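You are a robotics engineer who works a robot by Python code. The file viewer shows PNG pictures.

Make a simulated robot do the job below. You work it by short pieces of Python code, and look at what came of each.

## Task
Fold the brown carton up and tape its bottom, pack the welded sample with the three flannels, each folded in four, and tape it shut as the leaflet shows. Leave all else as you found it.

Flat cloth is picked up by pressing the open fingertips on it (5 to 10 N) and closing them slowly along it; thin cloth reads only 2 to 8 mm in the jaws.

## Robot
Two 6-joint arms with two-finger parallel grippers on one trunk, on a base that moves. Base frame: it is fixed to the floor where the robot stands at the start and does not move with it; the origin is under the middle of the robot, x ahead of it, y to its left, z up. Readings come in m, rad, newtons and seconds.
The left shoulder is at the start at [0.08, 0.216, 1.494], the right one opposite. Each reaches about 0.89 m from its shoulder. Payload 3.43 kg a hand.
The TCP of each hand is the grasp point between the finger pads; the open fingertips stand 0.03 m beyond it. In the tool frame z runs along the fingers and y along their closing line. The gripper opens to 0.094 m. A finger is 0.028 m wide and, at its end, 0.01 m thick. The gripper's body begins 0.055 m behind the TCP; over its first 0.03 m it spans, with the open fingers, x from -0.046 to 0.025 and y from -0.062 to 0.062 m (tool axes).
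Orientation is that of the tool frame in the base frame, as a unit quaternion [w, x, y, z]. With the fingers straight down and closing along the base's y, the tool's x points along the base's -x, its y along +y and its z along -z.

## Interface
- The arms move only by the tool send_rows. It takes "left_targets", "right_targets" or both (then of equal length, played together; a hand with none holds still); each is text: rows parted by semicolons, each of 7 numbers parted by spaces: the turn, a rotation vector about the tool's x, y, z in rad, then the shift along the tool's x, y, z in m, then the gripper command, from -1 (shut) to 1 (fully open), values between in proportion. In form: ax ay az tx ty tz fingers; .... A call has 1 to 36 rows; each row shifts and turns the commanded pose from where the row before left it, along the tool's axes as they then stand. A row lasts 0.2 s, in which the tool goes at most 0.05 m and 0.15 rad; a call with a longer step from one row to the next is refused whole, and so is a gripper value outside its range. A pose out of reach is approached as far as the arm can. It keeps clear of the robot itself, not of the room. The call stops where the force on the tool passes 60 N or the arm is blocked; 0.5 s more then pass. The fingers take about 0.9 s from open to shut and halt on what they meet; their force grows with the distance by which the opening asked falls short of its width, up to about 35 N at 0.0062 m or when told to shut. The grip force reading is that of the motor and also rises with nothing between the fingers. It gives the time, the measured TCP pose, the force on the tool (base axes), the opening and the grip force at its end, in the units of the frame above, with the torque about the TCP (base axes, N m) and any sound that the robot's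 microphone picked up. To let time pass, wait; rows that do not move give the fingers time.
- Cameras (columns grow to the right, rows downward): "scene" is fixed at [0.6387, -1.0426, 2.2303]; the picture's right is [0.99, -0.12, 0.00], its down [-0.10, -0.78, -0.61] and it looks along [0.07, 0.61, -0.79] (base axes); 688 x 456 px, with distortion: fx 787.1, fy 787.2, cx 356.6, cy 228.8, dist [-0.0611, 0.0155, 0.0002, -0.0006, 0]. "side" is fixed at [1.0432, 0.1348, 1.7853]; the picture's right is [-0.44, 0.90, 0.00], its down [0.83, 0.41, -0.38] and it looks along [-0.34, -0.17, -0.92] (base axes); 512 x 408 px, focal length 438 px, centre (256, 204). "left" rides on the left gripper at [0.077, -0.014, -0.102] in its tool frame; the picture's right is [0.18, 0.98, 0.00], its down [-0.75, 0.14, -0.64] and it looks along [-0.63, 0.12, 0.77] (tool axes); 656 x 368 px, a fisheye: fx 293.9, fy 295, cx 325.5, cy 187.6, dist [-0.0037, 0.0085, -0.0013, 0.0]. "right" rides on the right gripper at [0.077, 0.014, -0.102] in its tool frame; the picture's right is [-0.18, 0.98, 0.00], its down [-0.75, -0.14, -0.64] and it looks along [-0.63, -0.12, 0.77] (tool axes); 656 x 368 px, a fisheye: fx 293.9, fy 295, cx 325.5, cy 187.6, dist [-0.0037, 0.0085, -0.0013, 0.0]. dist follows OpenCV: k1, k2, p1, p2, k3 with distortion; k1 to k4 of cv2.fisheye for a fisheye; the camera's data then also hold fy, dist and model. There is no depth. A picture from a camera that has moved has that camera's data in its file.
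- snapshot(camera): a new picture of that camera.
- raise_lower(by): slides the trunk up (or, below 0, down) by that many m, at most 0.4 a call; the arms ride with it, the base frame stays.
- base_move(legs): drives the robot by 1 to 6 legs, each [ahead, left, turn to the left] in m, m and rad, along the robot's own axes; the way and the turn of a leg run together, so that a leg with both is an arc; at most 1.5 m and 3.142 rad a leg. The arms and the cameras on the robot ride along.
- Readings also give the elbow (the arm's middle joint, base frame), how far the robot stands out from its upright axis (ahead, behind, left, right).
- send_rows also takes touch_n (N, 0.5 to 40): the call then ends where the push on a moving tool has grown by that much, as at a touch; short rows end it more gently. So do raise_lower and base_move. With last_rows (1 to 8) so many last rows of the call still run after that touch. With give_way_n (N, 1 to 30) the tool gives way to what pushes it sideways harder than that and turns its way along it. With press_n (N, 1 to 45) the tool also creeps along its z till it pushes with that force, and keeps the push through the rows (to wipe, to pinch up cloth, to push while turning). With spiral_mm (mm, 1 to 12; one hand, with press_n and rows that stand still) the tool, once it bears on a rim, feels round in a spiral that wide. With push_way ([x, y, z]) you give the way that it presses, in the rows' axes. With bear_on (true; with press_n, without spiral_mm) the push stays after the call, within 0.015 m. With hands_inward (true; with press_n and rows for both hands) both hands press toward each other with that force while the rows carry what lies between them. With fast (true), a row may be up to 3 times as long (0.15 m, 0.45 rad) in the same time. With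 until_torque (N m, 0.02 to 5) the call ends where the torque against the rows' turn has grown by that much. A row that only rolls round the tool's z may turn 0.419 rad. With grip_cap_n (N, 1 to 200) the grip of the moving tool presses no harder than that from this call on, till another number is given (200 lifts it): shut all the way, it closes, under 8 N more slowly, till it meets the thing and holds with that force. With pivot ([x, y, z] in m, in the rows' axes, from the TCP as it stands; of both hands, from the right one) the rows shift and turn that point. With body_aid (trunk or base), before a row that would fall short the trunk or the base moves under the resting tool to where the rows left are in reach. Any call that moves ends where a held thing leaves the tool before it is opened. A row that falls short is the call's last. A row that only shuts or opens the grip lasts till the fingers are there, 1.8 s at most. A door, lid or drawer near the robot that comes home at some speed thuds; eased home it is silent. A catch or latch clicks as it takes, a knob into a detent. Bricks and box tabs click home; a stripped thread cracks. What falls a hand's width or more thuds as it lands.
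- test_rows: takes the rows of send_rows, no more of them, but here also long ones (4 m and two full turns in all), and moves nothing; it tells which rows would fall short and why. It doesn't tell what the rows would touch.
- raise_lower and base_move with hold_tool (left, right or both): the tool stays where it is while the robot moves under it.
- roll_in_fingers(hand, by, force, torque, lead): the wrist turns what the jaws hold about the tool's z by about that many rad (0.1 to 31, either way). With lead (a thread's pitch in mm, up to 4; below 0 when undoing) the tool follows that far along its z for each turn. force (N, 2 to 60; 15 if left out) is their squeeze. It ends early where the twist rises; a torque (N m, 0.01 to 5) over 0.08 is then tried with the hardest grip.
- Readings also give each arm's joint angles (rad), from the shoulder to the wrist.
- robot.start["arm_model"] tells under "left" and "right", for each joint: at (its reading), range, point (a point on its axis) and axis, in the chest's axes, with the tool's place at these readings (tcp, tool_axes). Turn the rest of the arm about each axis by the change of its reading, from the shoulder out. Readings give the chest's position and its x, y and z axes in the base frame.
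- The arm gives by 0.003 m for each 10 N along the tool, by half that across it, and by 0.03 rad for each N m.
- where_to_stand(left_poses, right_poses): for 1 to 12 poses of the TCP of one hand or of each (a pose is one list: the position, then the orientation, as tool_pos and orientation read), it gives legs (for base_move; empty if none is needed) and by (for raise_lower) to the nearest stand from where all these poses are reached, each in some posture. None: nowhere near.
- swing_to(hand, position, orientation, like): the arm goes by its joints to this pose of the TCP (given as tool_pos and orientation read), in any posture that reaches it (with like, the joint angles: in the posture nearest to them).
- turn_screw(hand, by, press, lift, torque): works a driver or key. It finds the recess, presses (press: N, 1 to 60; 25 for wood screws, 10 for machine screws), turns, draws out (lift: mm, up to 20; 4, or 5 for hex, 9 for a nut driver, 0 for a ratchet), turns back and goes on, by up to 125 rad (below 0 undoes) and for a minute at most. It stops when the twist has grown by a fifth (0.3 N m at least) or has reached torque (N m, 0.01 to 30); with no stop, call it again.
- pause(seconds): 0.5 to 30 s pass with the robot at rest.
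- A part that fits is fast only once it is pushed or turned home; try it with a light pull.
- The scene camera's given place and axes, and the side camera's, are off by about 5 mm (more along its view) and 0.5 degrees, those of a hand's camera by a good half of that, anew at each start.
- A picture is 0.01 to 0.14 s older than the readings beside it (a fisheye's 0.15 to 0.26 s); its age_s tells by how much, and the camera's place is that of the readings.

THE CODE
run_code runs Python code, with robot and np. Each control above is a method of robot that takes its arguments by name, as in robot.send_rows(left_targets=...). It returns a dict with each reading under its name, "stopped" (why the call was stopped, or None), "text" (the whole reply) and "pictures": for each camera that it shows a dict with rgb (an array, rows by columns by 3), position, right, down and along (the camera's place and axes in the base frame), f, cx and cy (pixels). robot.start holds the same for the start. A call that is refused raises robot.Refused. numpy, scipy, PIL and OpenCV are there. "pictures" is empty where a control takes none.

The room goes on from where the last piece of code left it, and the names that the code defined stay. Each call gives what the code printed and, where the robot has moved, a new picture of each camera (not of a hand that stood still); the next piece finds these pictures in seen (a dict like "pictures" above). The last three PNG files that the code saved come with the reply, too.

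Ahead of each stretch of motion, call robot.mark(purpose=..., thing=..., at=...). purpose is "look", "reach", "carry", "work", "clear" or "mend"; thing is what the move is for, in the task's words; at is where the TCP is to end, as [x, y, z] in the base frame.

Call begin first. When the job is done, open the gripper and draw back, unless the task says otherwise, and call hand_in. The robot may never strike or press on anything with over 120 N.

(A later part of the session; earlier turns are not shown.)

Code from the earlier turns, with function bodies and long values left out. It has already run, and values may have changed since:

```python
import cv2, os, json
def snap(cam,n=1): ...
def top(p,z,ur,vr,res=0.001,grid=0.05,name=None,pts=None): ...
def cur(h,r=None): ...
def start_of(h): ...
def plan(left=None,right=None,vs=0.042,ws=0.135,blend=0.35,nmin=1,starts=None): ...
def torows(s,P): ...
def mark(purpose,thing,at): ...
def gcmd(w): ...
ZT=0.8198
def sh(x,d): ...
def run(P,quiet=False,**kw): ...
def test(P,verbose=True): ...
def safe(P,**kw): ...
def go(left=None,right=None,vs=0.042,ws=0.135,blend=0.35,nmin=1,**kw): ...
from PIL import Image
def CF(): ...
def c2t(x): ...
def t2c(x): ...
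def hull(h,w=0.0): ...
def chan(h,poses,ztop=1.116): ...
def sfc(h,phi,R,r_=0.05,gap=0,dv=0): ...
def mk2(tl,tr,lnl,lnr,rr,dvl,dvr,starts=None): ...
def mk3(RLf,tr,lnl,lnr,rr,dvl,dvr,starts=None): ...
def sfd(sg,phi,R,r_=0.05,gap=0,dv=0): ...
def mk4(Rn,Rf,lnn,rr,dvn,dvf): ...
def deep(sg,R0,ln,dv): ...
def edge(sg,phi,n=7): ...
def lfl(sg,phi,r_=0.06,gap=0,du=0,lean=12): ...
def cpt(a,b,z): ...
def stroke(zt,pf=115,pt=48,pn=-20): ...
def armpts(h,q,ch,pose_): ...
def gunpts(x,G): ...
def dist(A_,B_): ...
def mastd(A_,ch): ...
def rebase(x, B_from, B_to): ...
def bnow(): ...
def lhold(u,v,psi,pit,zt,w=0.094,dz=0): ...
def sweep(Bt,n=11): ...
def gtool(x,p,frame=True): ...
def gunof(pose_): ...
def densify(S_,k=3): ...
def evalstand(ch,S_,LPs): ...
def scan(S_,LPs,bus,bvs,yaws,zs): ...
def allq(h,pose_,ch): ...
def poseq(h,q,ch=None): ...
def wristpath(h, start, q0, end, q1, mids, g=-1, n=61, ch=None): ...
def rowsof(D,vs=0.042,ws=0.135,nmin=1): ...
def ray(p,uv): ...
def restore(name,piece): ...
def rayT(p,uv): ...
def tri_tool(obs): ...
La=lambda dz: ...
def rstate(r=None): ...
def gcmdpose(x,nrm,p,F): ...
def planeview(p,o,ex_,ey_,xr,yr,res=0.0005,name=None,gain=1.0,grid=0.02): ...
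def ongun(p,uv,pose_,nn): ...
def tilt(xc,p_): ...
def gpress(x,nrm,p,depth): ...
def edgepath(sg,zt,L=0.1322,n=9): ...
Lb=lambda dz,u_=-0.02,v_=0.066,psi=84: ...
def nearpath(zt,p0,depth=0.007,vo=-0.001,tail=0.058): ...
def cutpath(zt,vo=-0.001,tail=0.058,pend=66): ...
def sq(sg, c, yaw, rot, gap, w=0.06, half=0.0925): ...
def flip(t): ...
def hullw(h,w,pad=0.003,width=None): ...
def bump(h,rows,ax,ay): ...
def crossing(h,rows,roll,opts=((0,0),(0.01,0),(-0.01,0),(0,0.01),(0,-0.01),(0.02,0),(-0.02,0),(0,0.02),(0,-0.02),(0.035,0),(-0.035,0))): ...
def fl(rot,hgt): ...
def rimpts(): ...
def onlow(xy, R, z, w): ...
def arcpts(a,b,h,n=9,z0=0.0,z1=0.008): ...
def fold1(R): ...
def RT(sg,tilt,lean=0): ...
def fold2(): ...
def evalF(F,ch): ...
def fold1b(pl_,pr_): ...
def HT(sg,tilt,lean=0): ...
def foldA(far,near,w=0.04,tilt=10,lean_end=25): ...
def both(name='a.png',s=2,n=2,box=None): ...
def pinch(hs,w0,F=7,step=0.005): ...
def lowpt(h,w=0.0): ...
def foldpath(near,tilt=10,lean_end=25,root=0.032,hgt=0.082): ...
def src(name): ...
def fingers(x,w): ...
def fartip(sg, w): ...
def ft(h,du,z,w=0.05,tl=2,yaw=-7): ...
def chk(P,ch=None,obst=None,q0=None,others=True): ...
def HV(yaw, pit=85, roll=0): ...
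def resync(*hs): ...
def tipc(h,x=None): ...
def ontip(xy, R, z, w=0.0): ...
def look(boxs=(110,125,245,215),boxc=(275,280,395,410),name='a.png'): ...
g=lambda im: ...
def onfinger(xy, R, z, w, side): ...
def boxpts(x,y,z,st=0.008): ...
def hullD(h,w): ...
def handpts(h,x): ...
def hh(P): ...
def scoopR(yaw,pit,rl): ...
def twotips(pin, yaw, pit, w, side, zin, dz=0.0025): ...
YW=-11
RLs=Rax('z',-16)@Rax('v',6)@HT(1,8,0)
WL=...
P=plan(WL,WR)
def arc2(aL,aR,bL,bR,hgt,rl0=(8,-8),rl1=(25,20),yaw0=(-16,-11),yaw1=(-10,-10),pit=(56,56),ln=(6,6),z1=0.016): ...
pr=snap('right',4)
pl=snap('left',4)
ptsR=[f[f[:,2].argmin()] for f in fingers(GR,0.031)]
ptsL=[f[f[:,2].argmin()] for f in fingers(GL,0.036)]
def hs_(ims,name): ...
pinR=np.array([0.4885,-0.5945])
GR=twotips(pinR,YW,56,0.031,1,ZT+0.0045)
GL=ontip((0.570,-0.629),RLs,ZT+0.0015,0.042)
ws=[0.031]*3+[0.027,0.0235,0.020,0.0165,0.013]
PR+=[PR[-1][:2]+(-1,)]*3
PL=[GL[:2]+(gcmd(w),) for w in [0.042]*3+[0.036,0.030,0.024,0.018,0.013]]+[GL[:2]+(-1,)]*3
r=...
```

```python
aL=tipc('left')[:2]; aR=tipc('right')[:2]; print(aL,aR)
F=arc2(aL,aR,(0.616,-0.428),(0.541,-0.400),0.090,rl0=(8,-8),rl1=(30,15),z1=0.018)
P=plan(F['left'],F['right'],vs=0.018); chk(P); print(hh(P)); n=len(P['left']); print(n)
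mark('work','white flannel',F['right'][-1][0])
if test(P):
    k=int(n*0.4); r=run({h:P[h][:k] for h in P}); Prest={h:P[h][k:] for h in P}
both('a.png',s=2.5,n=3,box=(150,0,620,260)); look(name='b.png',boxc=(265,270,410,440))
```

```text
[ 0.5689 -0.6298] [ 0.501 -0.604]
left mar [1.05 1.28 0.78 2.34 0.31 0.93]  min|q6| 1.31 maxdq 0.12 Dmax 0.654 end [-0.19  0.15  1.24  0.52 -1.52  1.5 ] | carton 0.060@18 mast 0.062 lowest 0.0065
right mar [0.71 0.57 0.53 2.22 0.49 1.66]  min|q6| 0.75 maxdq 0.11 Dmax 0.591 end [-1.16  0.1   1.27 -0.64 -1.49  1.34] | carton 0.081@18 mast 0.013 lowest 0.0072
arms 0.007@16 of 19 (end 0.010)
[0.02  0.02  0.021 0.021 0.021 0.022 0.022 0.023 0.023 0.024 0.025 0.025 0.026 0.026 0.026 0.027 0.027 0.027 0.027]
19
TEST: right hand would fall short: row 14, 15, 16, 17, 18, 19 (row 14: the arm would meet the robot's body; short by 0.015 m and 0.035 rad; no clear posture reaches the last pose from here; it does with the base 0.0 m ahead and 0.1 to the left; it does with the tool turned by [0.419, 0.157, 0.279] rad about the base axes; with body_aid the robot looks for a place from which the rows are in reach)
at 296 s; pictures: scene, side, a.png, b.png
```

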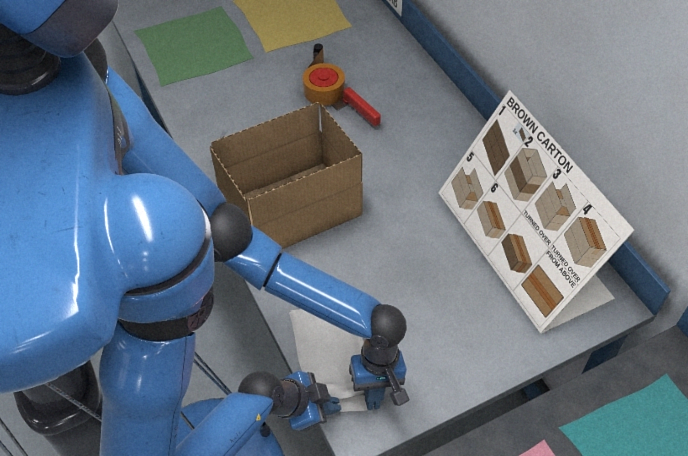

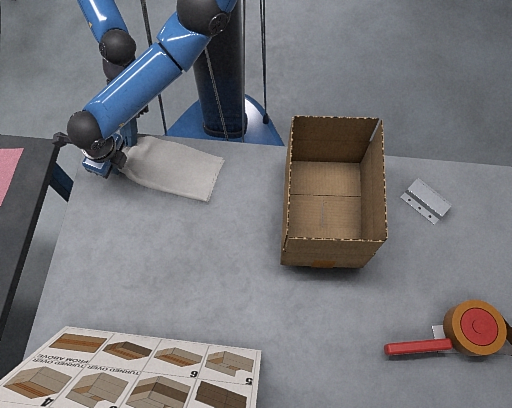

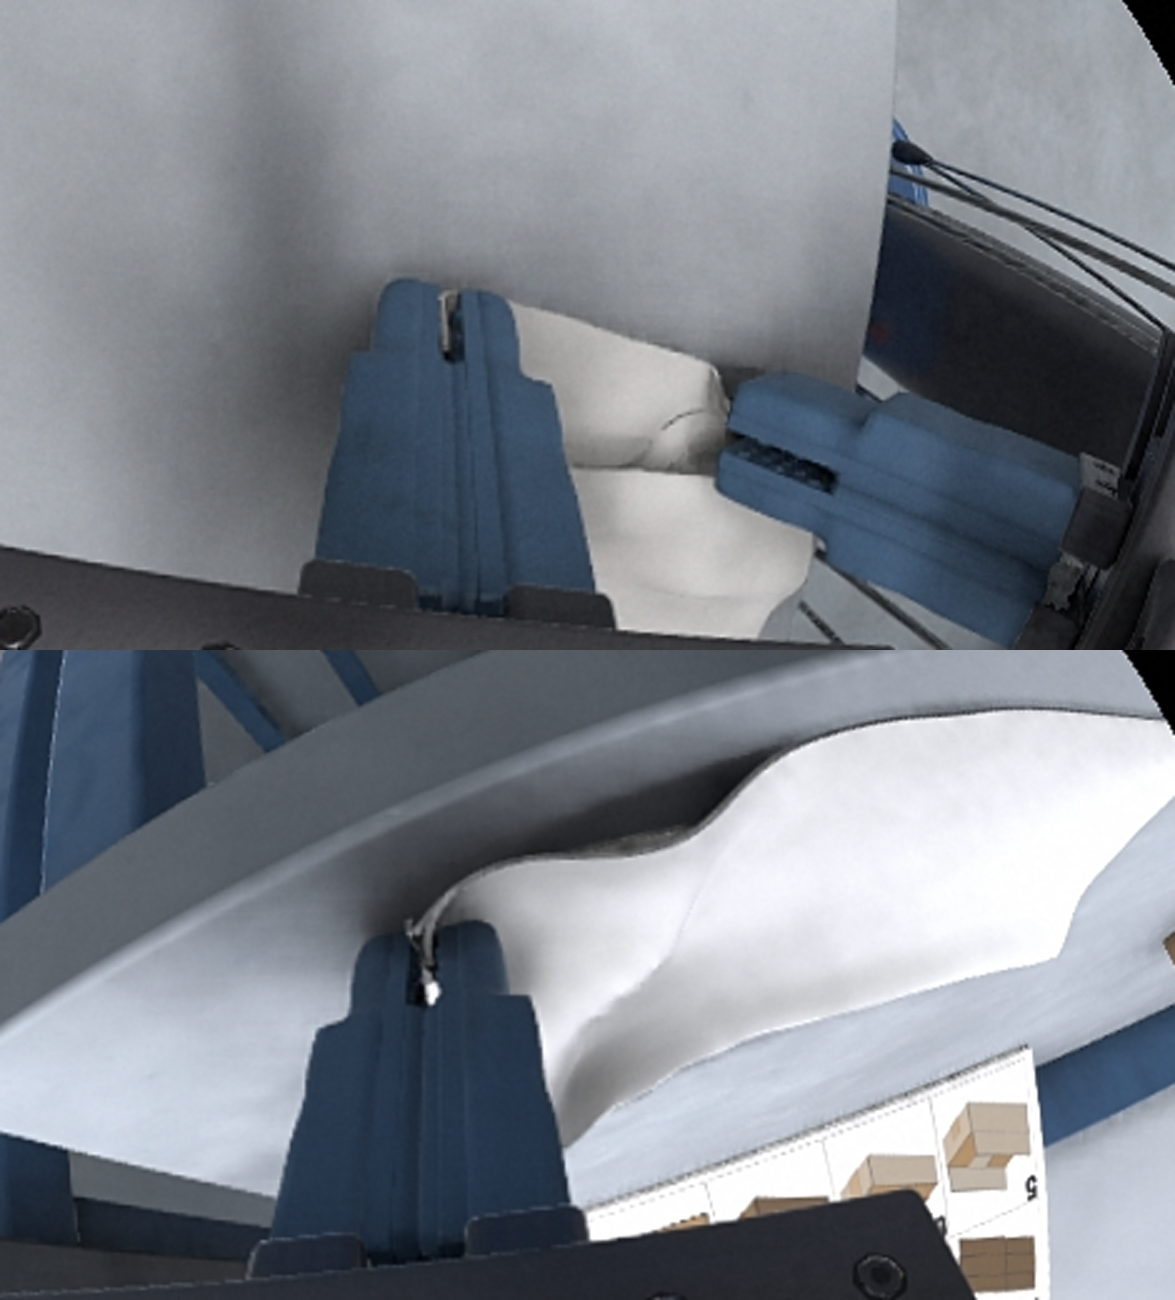

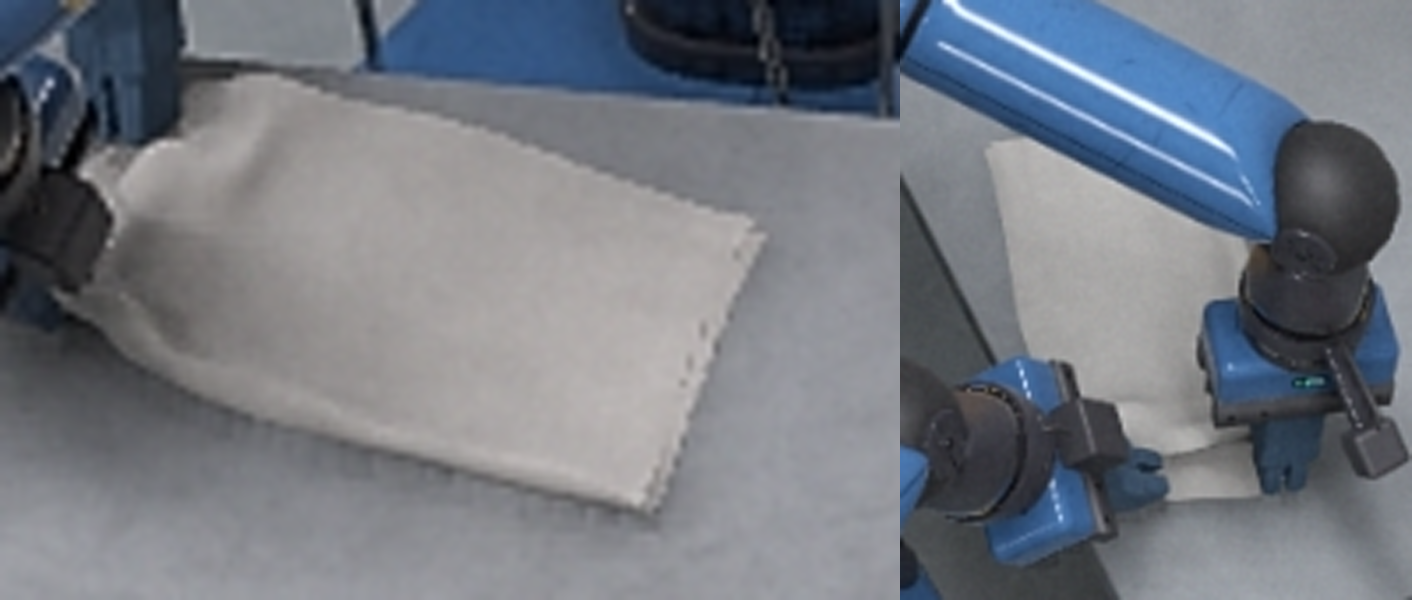

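```python
for kw in(dict(rl1=(30,5)),dict(rl1=(30,-5)),dict(rl1=(30,10),pit=(56,66),ln=(6,14)),dict(rl1=(30,5),yaw1=(-10,5)),dict(rl1=(30,5),yaw1=(-10,0),pit=(56,62),ln=(6,10))):
    F=arc2(aL,aR,(0.616,-0.428),(0.541,-0.400),0.090,rl0=(8,-8),z1=0.018,**kw)
    P=plan(F['left'],F['right'],vs=0.018); print(kw); chk(P); print(hh(P).min()); t=robot.test_rows(**{h+'_targets':torows(start_of(h),P[h]) for h in P})['text']; print(t[:150])
```

```text
{'rl1': (30, 5)}
left mar [1.05 1.28 0.78 2.34 0.31 0.93]  min|q6| 1.31 maxdq 0.12 Dmax 0.654 end [-0.19  0.15  1.24  0.52 -1.52  1.5 ] | carton 0.060@18 mast 0.062 lowest 0.0065
right mar [0.73 0.57 0.52 2.25 0.59 1.61]  min|q6| 0.75 maxdq 0.09 Dmax 0.567 end [-1.13  0.    1.41 -0.61 -1.36  1.39] | carton 0.096@18 mast 0.016 lowest 0.0072
arms 0.008@0 of 19 (end 0.016)
0.02
right hand would fall short: row 15, 16, 17, 18, 19 (row 15: the arm would meet the robot's body; short by 0.015 m and 0.017 rad; no clear posture rea
{'rl1': (30, -5)}
left mar [1.05 1.28 0.78 2.34 0.31 0.93]  min|q6| 1.31 maxdq 0.12 Dmax 0.654 end [-0.19  0.15  1.24  0.52 -1.52  1.5 ] | carton 0.060@18 mast 0.062 lowest 0.0065
right mar [0.76 0.57 0.51 2.28 0.68 1.54]  min|q6| 0.75 maxdq 0.08 Dmax 0.548 end [-1.1  -0.09  1.5  -0.58 -1.2   1.46] | carton 0.113@18 mast 0.022 lowest 0.0071
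arms 0.008@0 of 19 (end 0.023)
0.02
right hand would fall short: row 17, 18, 19 (row 17: the arm would meet the robot's body; short by 0.017 m and 0.0 rad; no clear posture reaches the l
{'rl1': (30, 10), 'pit': (56, 66), 'ln': (6, 14)}
left mar [1.05 1.36 0.77 2.35 0.25 0.93]  min|q6| 1.31 maxdq 0.11 Dmax 0.654 end [-0.19  0.26  1.08  0.51 -1.61  1.48] | carton 0.069@18 mast 0.063 lowest 0.0065
right mar [0.81 0.57 0.51 2.41 0.5  1.76]  min|q6| 0.75 maxdq 0.10 Dmax 0.574 end [-1.06  0.08  1.37 -0.45 -1.47  1.24] | carton 0.091@18 mast 0.029 lowest 0.0072
arms 0.007@16 of 19 (end 0.008)
0.02
right hand would fall short: row 17, 18, 19 (row 17: the arm would meet the robot's body; short by 0.003 m and 0.0 rad; no clear posture reaches the l
{'rl1': (30, 5), 'yaw1': (-10, 5)}
left mar [1.05 1.28 0.78 2.34 0.31 0.93]  min|q6| 1.31 maxdq 0.12 Dmax 0.654 end [-0.19  0.15  1.24  0.52 -1.52  1.5 ] | carton 0.060@18 mast 0.062 lowest 0.0065
right mar [0.76 0.56 0.5  2.28 0.72 1.86]  min|q6| 0.75 maxdq 0.08 Dmax 0.548 end [-1.1  -0.09  1.5  -0.58 -1.2   1.14] | carton 0.111@18 mast 0.022 lowest 0.0071
arms 0.008@0 of 19 (end 0.024)
0.02
right hand would fall short: row 17, 18, 19 (row 17: the arm would meet the robot's body; short by 0.01 m and 0.017 rad; no clear posture reaches the 
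{'rl1': (30, 5), 'yaw1': (-10, 0), 'pit': (56, 62), 'ln': (6, 10)}
left mar [1.05 1.32 0.78 2.34 0.28 0.93]  min|q6| 1.31 maxdq 0.11 Dmax 0.654 end [-0.19  0.21  1.17  0.52 -1.57  1.49] | carton 0.064@18 mast 0.062 lowest 0.0065
right mar [0.81 0.56 0.5  2.38 0.64 1.87]  min|q6| 0.75 maxdq 0.08 Dmax 0.551 end [-1.06 -0.04  1.49 -0.48 -1.3   1.13] | carton 0.104@18 mast 0.028 lowest 0.0072
arms 0.008@0 of 19 (end 0.017)
0.02
right hand would fall short: row 17, 18, 19 (row 17: the arm would meet the robot's body; short by 0.009 m and 0.017 rad; no clear posture reaches the
at 296 s; pictures: scene, side
```

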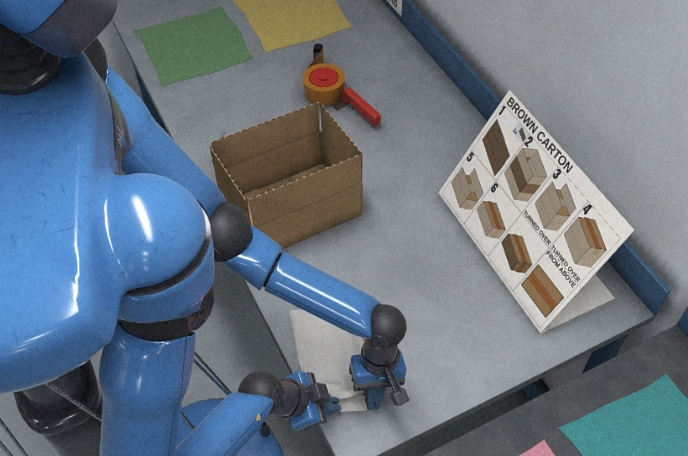

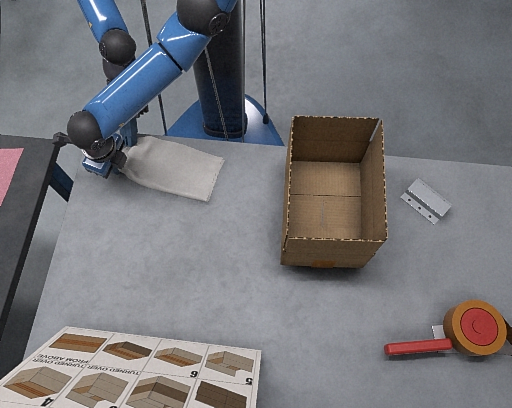

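```python
F=arc2(aL,aR,(0.616,-0.428),(0.541,-0.400),0.090,rl0=(8,-8),z1=0.018,rl1=(32,10),pit=(56,62),ln=(6,11))
P=plan(F['left'],F['right'],vs=0.018); n=len(P['left']); chk({'right':P['right']})
k=n//2; r=safe({h:P[h][:k] for h in P}); Prest={h:P[h][k:] for h in P}; test(Prest)
both('a.png',s=2.5,n=3,box=(150,0,620,260)); look(name='b.png',boxc=(265,270,410,440))
```

```text
right mar [0.78 0.57 0.51 2.34 0.52 1.71]  min|q6| 0.75 maxdq 0.10 Dmax 0.575 end [-1.09  0.06  1.36 -0.52 -1.45  1.29] | carton 0.089@18 mast 0.023 lowest 0.0072
arms -0.031@12 of 19 (end 0.014)
t=298.8 stopped=None
 l p=[ 0.5961 -0.5333  0.9483] F=[-1.9 -0.3  0.7] T=[-0.07 -0.18  0.15] gap=0.0024 fg=34.9 q=[-0.56  0.23  1.44  0.36 -1.69  1.92] dev=[ 0.4  1.  -2. ] 0.007
 r p=[ 0.5034 -0.513   0.9477] F=[-1.1 -0.8  0.4] T=[ 0.16 -0.22  0.3 ] gap=0.0030 fg=5.6 q=[-0.92 -0.4   2.03 -0.46 -1.33  1.16] dev=[ 0.5  0.2 -2.8] 0.006
 left joints allow a turn about the tool's z of: [4.887, -1.047] | right joints allow a turn about the tool's z of: [1.745, -4.014] | stops so far: 2, the hardest at 78 N
TEST: right hand would fall short: row 6, 7, 8, 9, 10 (row 6: the arm would meet the robot's body; short by 0.015 m and 0.035 rad; no clear posture reaches the last pose from here; it does with the base 0.0 m ahead and 0.1 to the left; it does with the tool turned by [0.454, 0.122, 0.244] rad about the base axes; with body_aid the robot looks for a place from which the rows are in reach)
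at 299 s; pictures: scene, right, left, side, a.png, b.png
```

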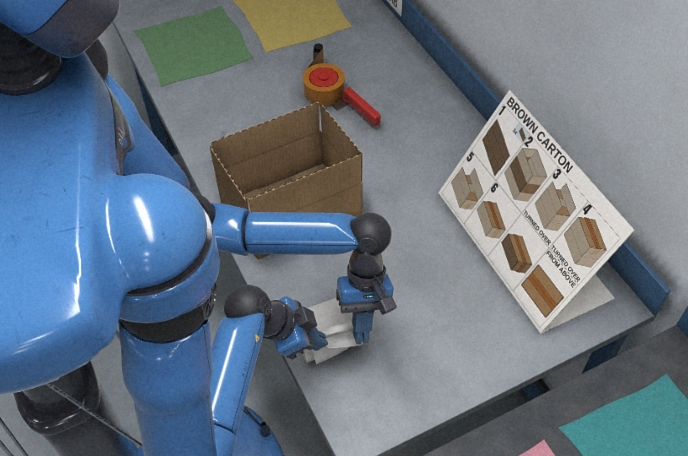

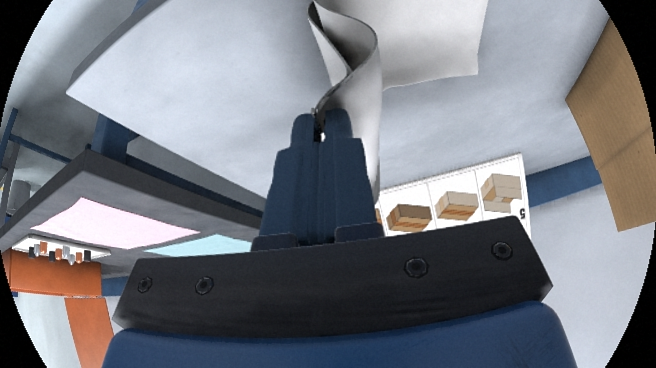

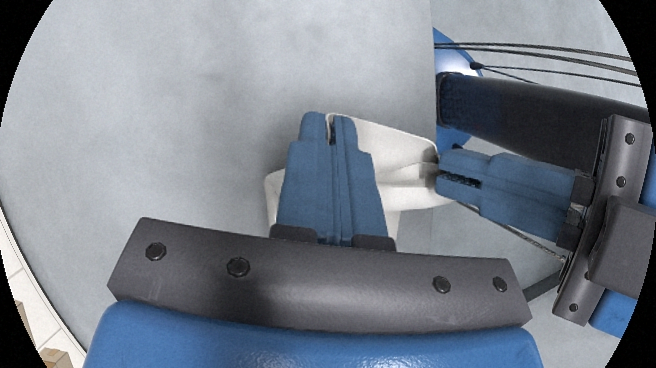

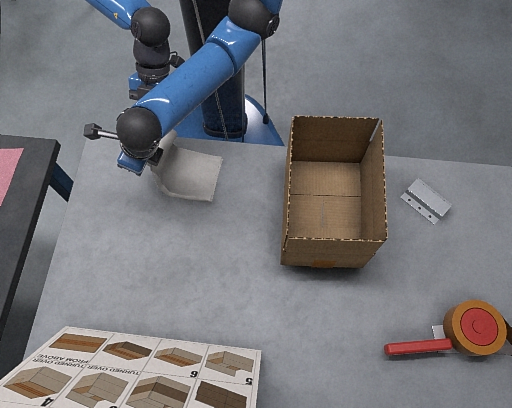

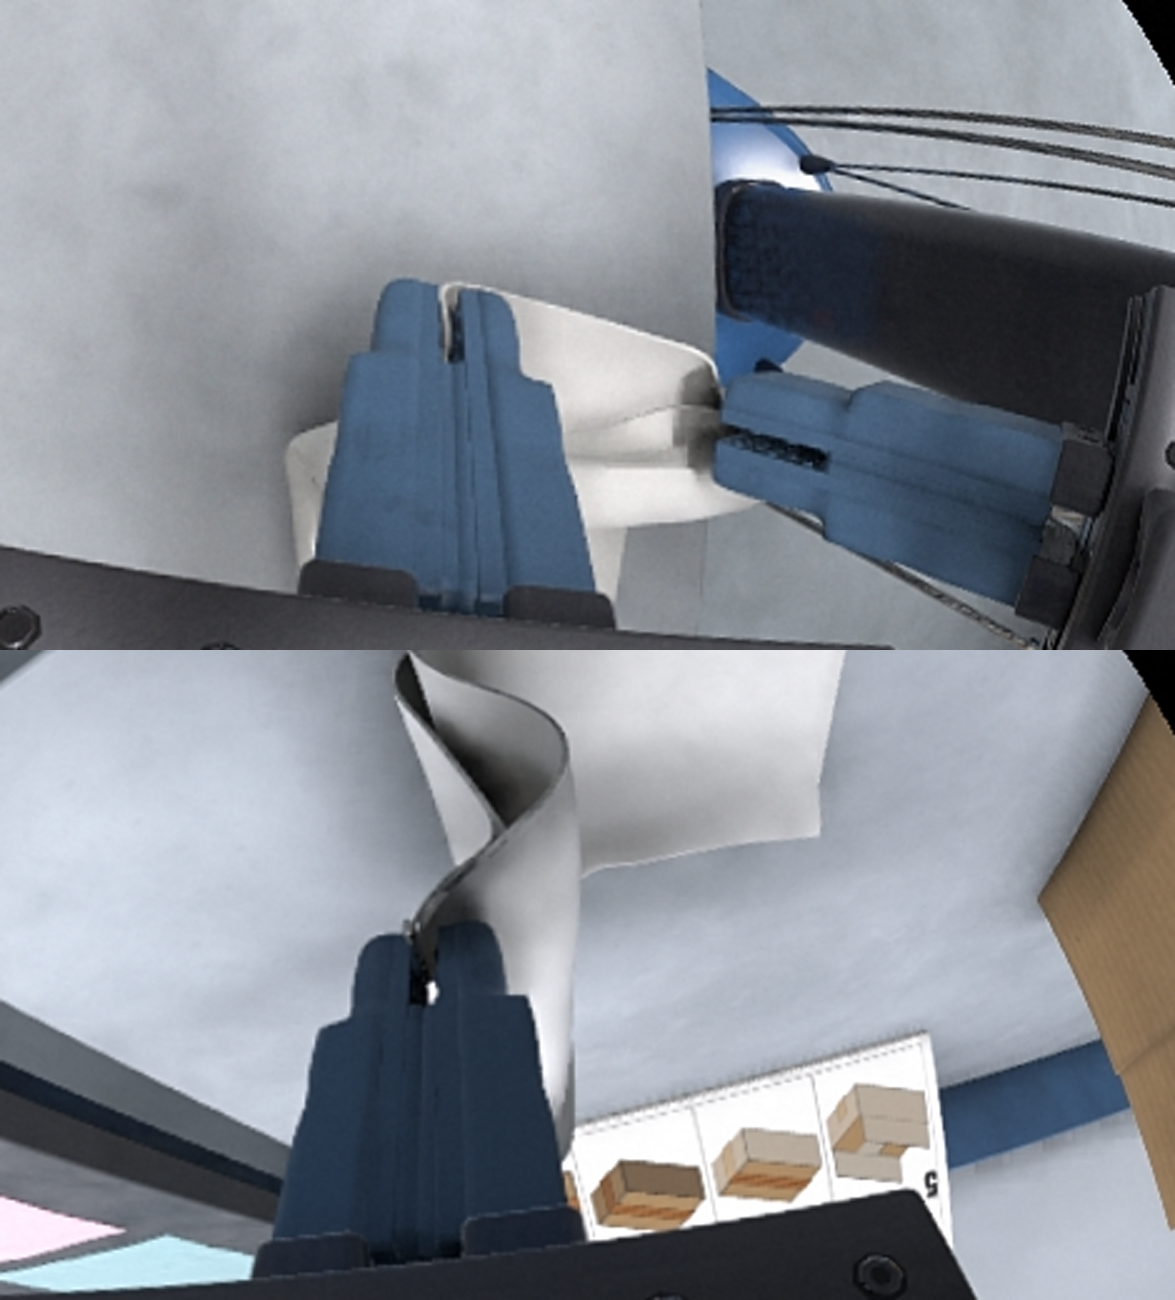

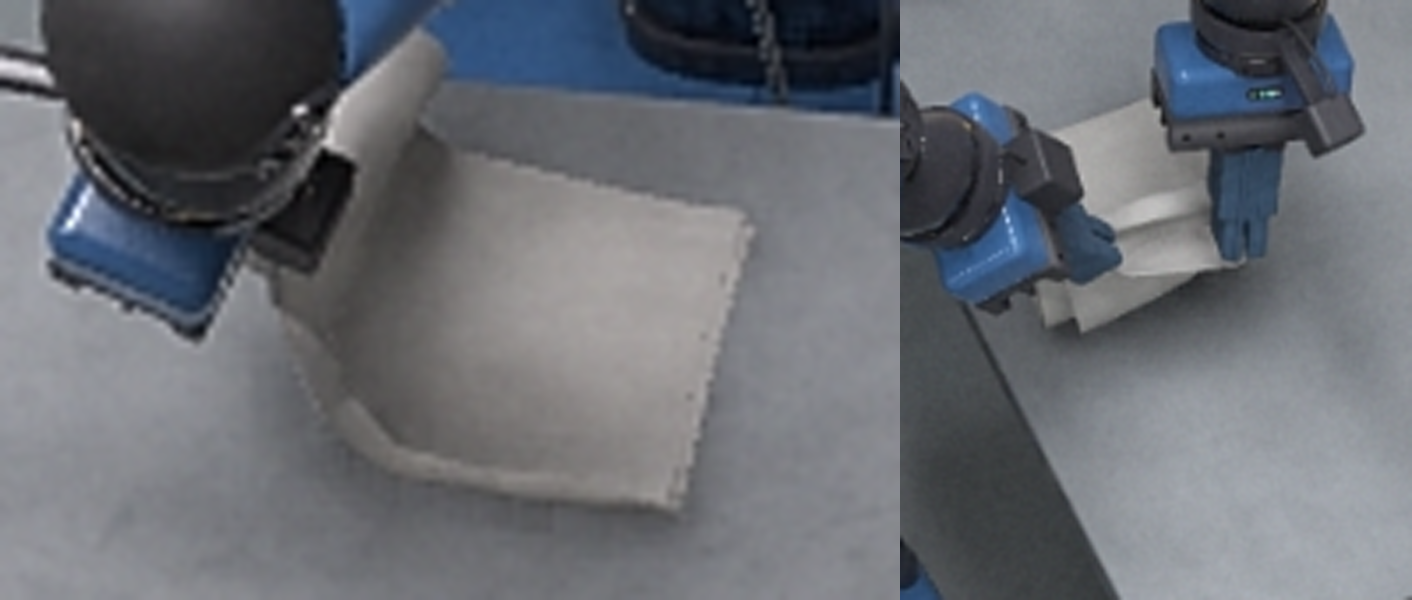

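```python
ps=snap('side',4); top(ps,ZT+0.005,(0.45,0.66),(-0.60,-0.34),0.0003,0.02,'a.png')
for kw in(dict(rl1=(36,0),pit=(56,66),ln=(6,14)),dict(rl1=(36,6),pit=(56,69),ln=(6,17)),dict(rl1=(36,6),yaw1=(-10,0),pit=(56,67),ln=(6,15)),dict(rl1=(36,-4),pit=(56,64),ln=(6,12))):
    F=arc2(aL,aR,(0.616,-0.430),(0.541,-0.402),0.090,rl0=(8,-8),z1=0.018,**kw)
    P=plan(F['left'][4:],F['right'][4:],vs=0.018); print(kw); chk(P); print(hh(P).min()); t=robot.test_rows(**{h+'_targets':torows(start_of(h),P[h]) for h in P})['text']; print(t[:150])
```

```text
{'rl1': (36, 0), 'pit': (56, 66), 'ln': (6, 14)}
left mar [1.32 1.35 0.99 2.26 0.26 1.09]  min|q6| 1.61 maxdq 0.09 Dmax 0.629 end [-0.15  0.28  1.03  0.6  -1.61  1.4 ] | carton 0.054@10 mast 0.081 lowest 0.0188
right mar [0.85 0.76 0.54 2.41 0.6  1.74]  min|q6| 1.32 maxdq 0.08 Dmax 0.549 end [-1.02 -0.03  1.5  -0.4  -1.32  1.26] | carton 0.110@10 mast 0.035 lowest 0.0180
arms 0.012@0 of 11 (end 0.016)
0.021
every row is in reach
{'rl1': (36, 6), 'pit': (56, 69), 'ln': (6, 17)}
left mar [1.32 1.38 0.92 2.27 0.24 1.09]  min|q6| 1.63 maxdq 0.10 Dmax 0.639 end [-0.16  0.32  0.95  0.59 -1.63  1.39] | carton 0.058@10 mast 0.081 lowest 0.0189
right mar [0.86 0.76 0.54 2.41 0.52 1.79]  min|q6| 1.35 maxdq 0.09 Dmax 0.562 end [-1.01  0.04  1.43 -0.38 -1.43  1.21] | carton 0.100@10 mast 0.035 lowest 0.0184
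arms 0.012@0 of 11 (end 0.016)
0.019
right hand would fall short: row 10, 11 (row 10: the arm would meet the robot's body; short by 0.004 m and 0.0 rad; no clear posture reaches the last 
{'rl1': (36, 6), 'yaw1': (-10, 0), 'pit': (56, 67), 'ln': (6, 15)}
left mar [1.32 1.36 0.97 2.26 0.26 1.09]  min|q6| 1.61 maxdq 0.09 Dmax 0.632 end [-0.15  0.29  1.    0.6  -1.61  1.4 ] | carton 0.055@10 mast 0.081 lowest 0.0188
right mar [0.85 0.76 0.53 2.41 0.59 1.86]  min|q6| 1.34 maxdq 0.08 Dmax 0.552 end [-1.02 -0.01  1.48 -0.4  -1.35  1.06] | carton 0.104@10 mast 0.035 lowest 0.0184
arms 0.012@0 of 11 (end 0.020)
0.021
every row is in reach
{'rl1': (36, -4), 'pit': (56, 64), 'ln': (6, 12)}
left mar [1.32 1.34 1.04 2.26 0.28 1.09]  min|q6| 1.59 maxdq 0.08 Dmax 0.623 end [-0.15  0.25  1.07  0.61 -1.59  1.41] | carton 0.052@10 mast 0.081 lowest 0.0187
right mar [0.85 0.76 0.53 2.41 0.65 1.7 ]  min|q6| 1.25 maxdq 0.07 Dmax 0.541 end [-1.02 -0.07  1.54 -0.42 -1.25  1.3 ] | carton 0.116@10 mast 0.034 lowest 0.0183
arms 0.012@0 of 11 (end 0.018)
0.022
every row is in reach
at 299 s; pictures: scene, side, a.png
```

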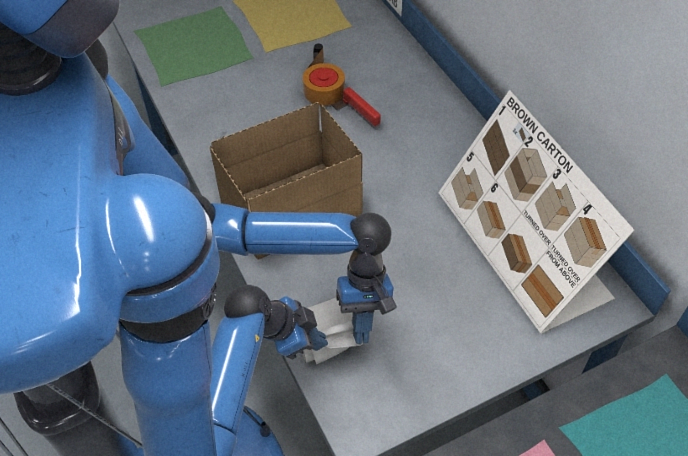

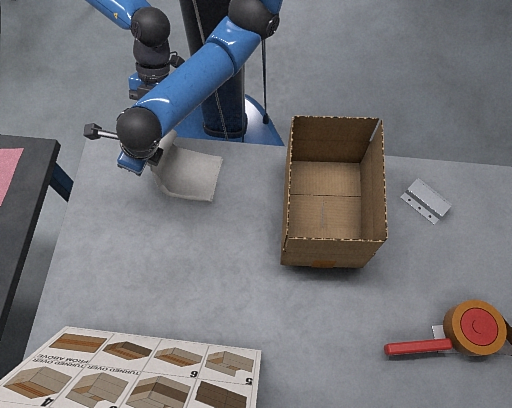

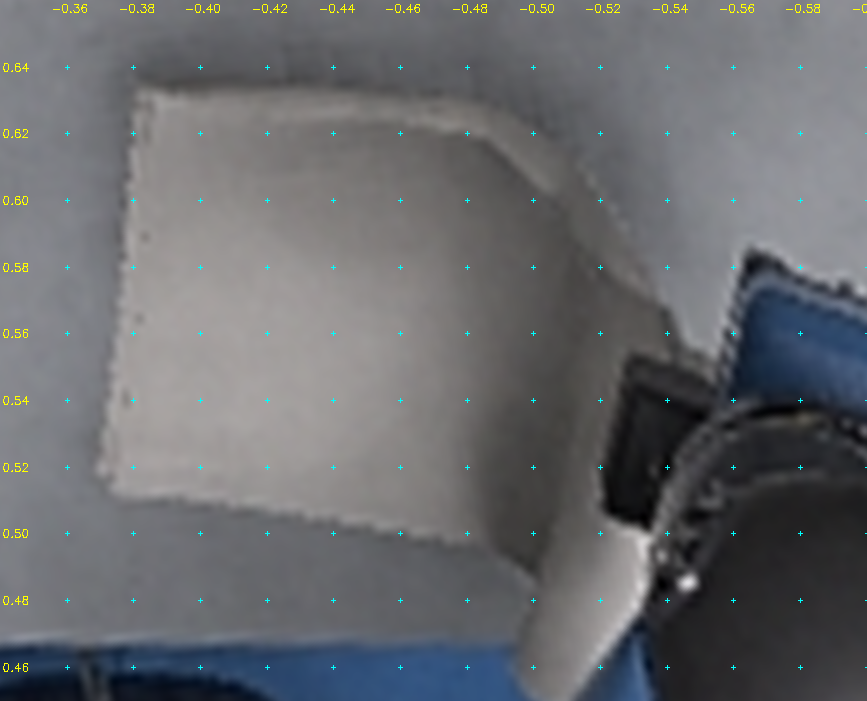

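```python
resync()
F=arc2(aL,aR,(0.616,-0.423),(0.538,-0.404),0.088,rl0=(8,-8),z1=0.016,rl1=(36,5),yaw1=(-6,2),pit=(56,67),ln=(6,15))
P=plan(F['left'][4:],F['right'][4:],vs=0.016); chk(P); print(hh(P).min())
mark('work','white flannel',F['right'][-1][0]); r=safe(P)
both('a.png',s=2.5,n=3,box=(150,0,620,260)); look(name='b.png',boxc=(255,260,400,400))
```

```text
left mar [1.32 1.34 1.01 2.25 0.27 1.09]  min|q6| 1.60 maxdq 0.08 Dmax 0.627 end [-0.13  0.26  1.04  0.61 -1.6   1.43] | carton 0.045@12 mast 0.081 lowest 0.0168
right mar [0.85 0.76 0.54 2.41 0.62 1.86]  min|q6| 1.32 maxdq 0.07 Dmax 0.548 end [-1.02 -0.04  1.51 -0.39 -1.32  1.03] | carton 0.109@12 mast 0.035 lowest 0.0163
arms 0.012@0 of 13 (end 0.022)
0.021
t=302.0 stopped=None
 l p=[ 0.6246 -0.4078  0.8681] F=[-3.1 -0.5 -1.4] T=[-0.09  0.14  0.26] gap=0.0024 fg=34.6 q=[-0.13  0.26  1.03  0.62 -1.6   1.43] dev=[-0.9 -0.9 -1.1] 0.009
 r p=[ 0.5274 -0.4017  0.8689] F=[ 2.3 -1.2  1.8] T=[ 0.15 -0.22  0.15] gap=0.0029 fg=5.4 q=[-1.02 -0.03  1.5  -0.39 -1.33  1.03] dev=[ 1.2  0.3 -0.3] 0.008
 left joints allow a turn about the tool's z of: [4.363, -1.571] | right joints allow a turn about the tool's z of: [1.92, -4.014] | stops so far: 2, the hardest at 78 N
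at 302 s; pictures: scene, right, left, side, a.png, b.png
```

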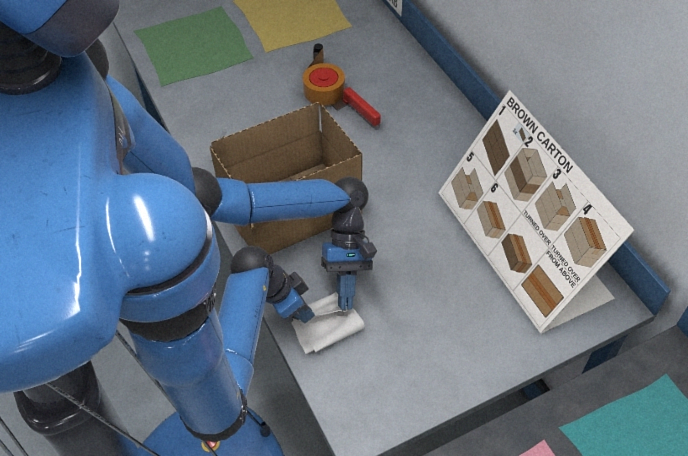

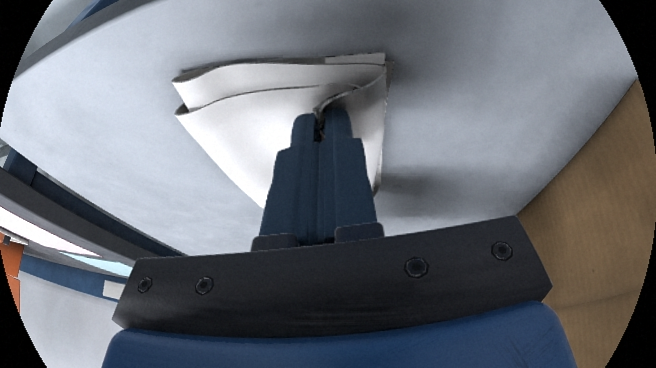

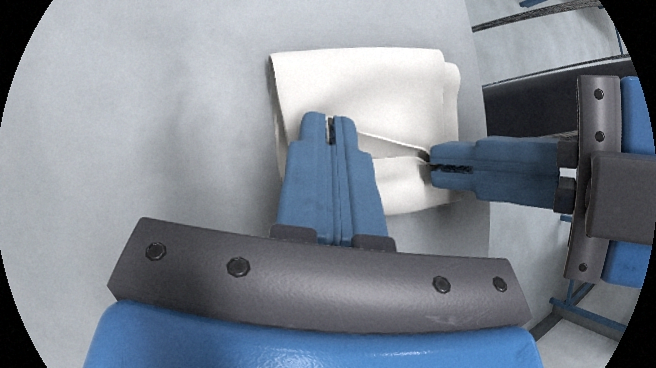

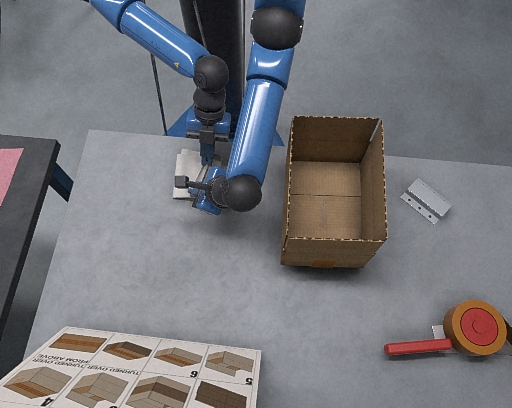

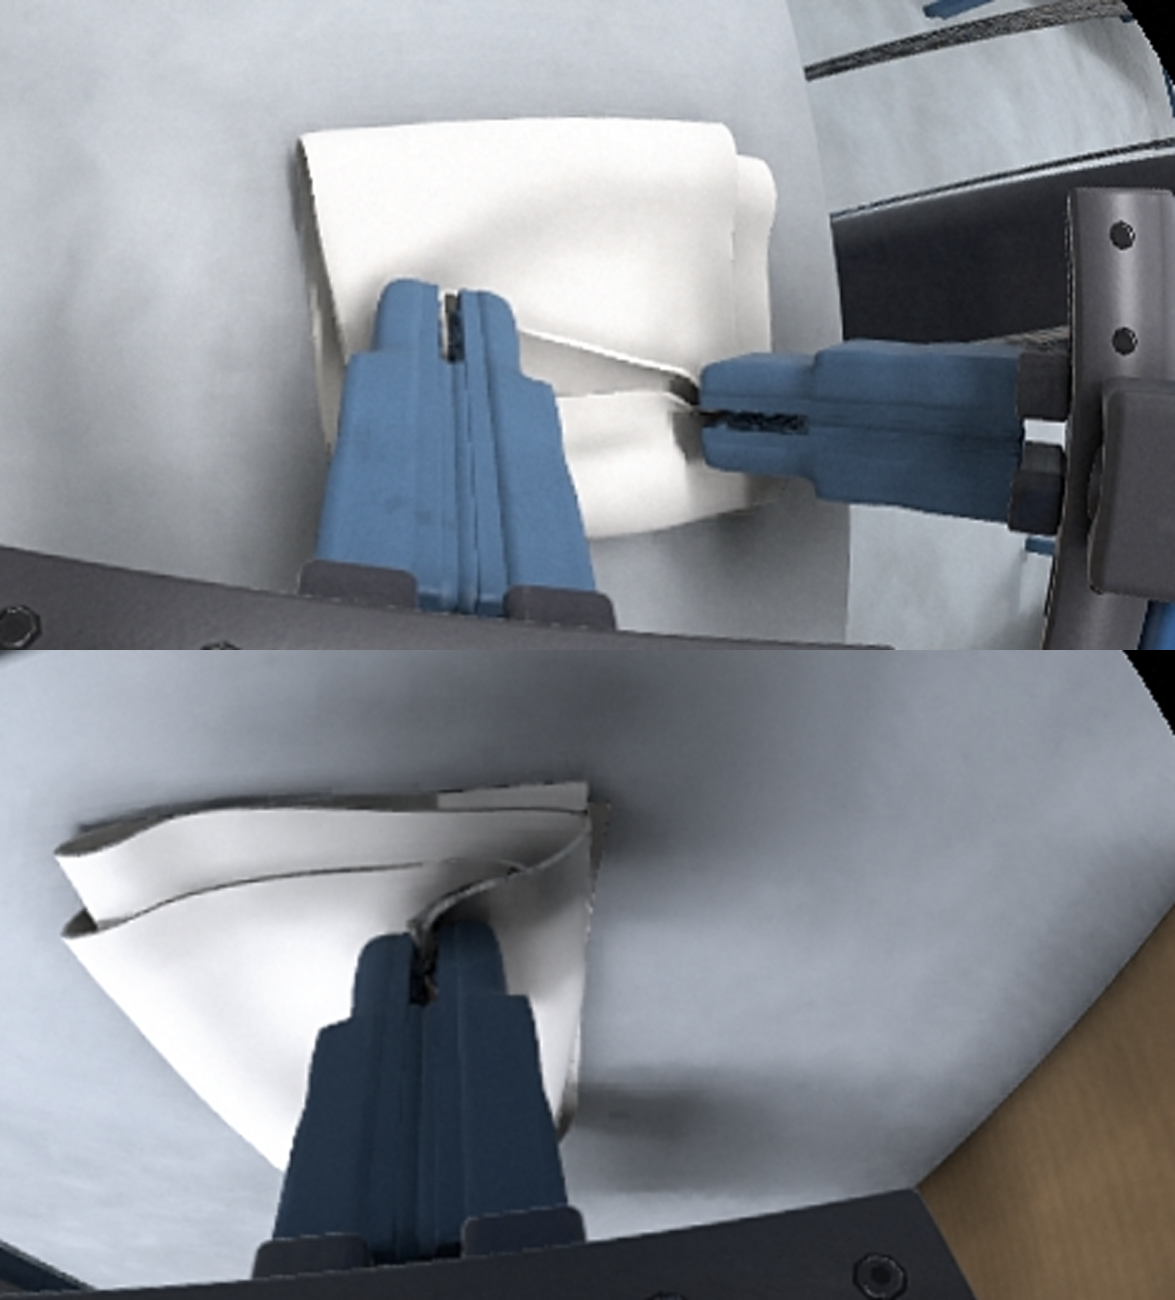

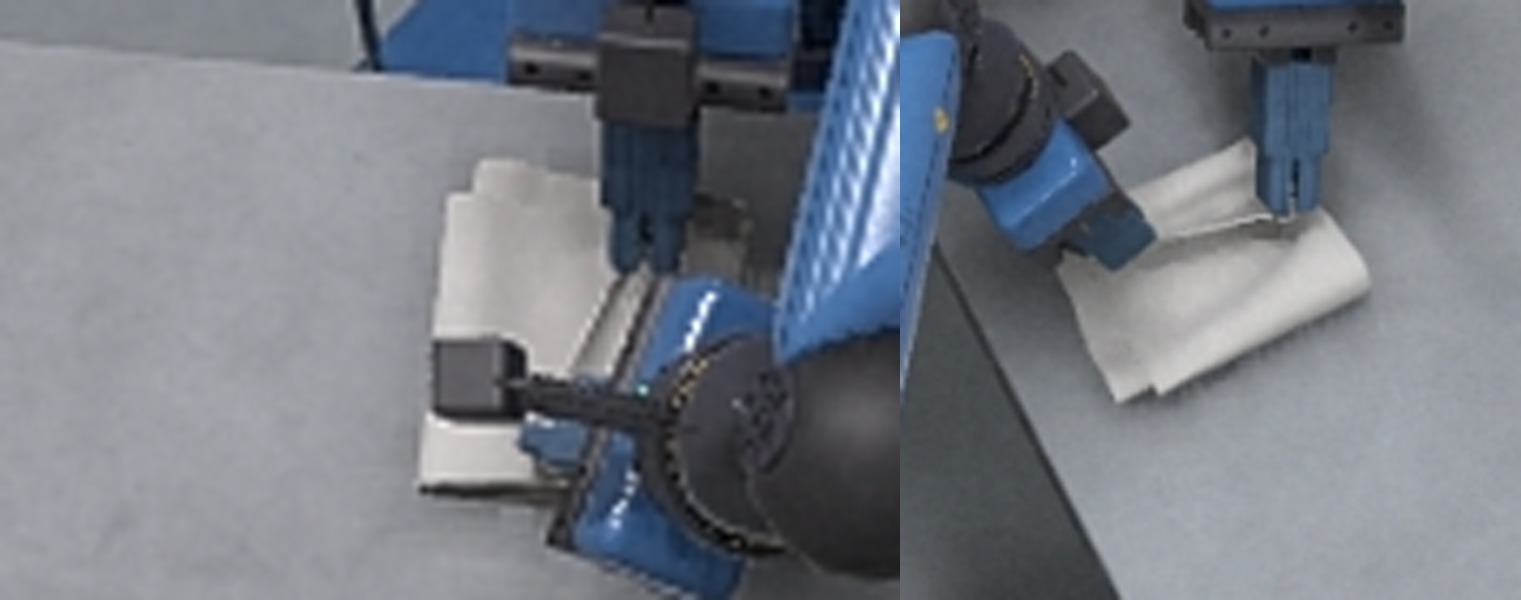

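```python
ps=snap('side',4); pc=snap('scene',4); pr=snap('right',3); pl=snap('left',3)
tp=[tipc('left'),tipc('right')]; print(tp)
A_=[top(p,ZT+z,(0.47,0.67),(-0.53,-0.33),0.00033,0.02) for p,z in((ps,0.008),(pc,0.012),(pl,0.012),(pr,0.004))]
Image.fromarray(np.vstack([np.hstack(A_[:2]),np.hstack(A_[2:])])).save('a.png')
Image.fromarray(cv2.resize(pr['rgb'][30:230,160:420],None,fx=5,fy=5,interpolation=cv2.INTER_CUBIC)).save('b.png')
```

```text
[array([ 0.6149, -0.4241,  0.8448]), array([ 0.5392, -0.4039,  0.8414])]
at 302 s; pictures: a.png, b.png
```

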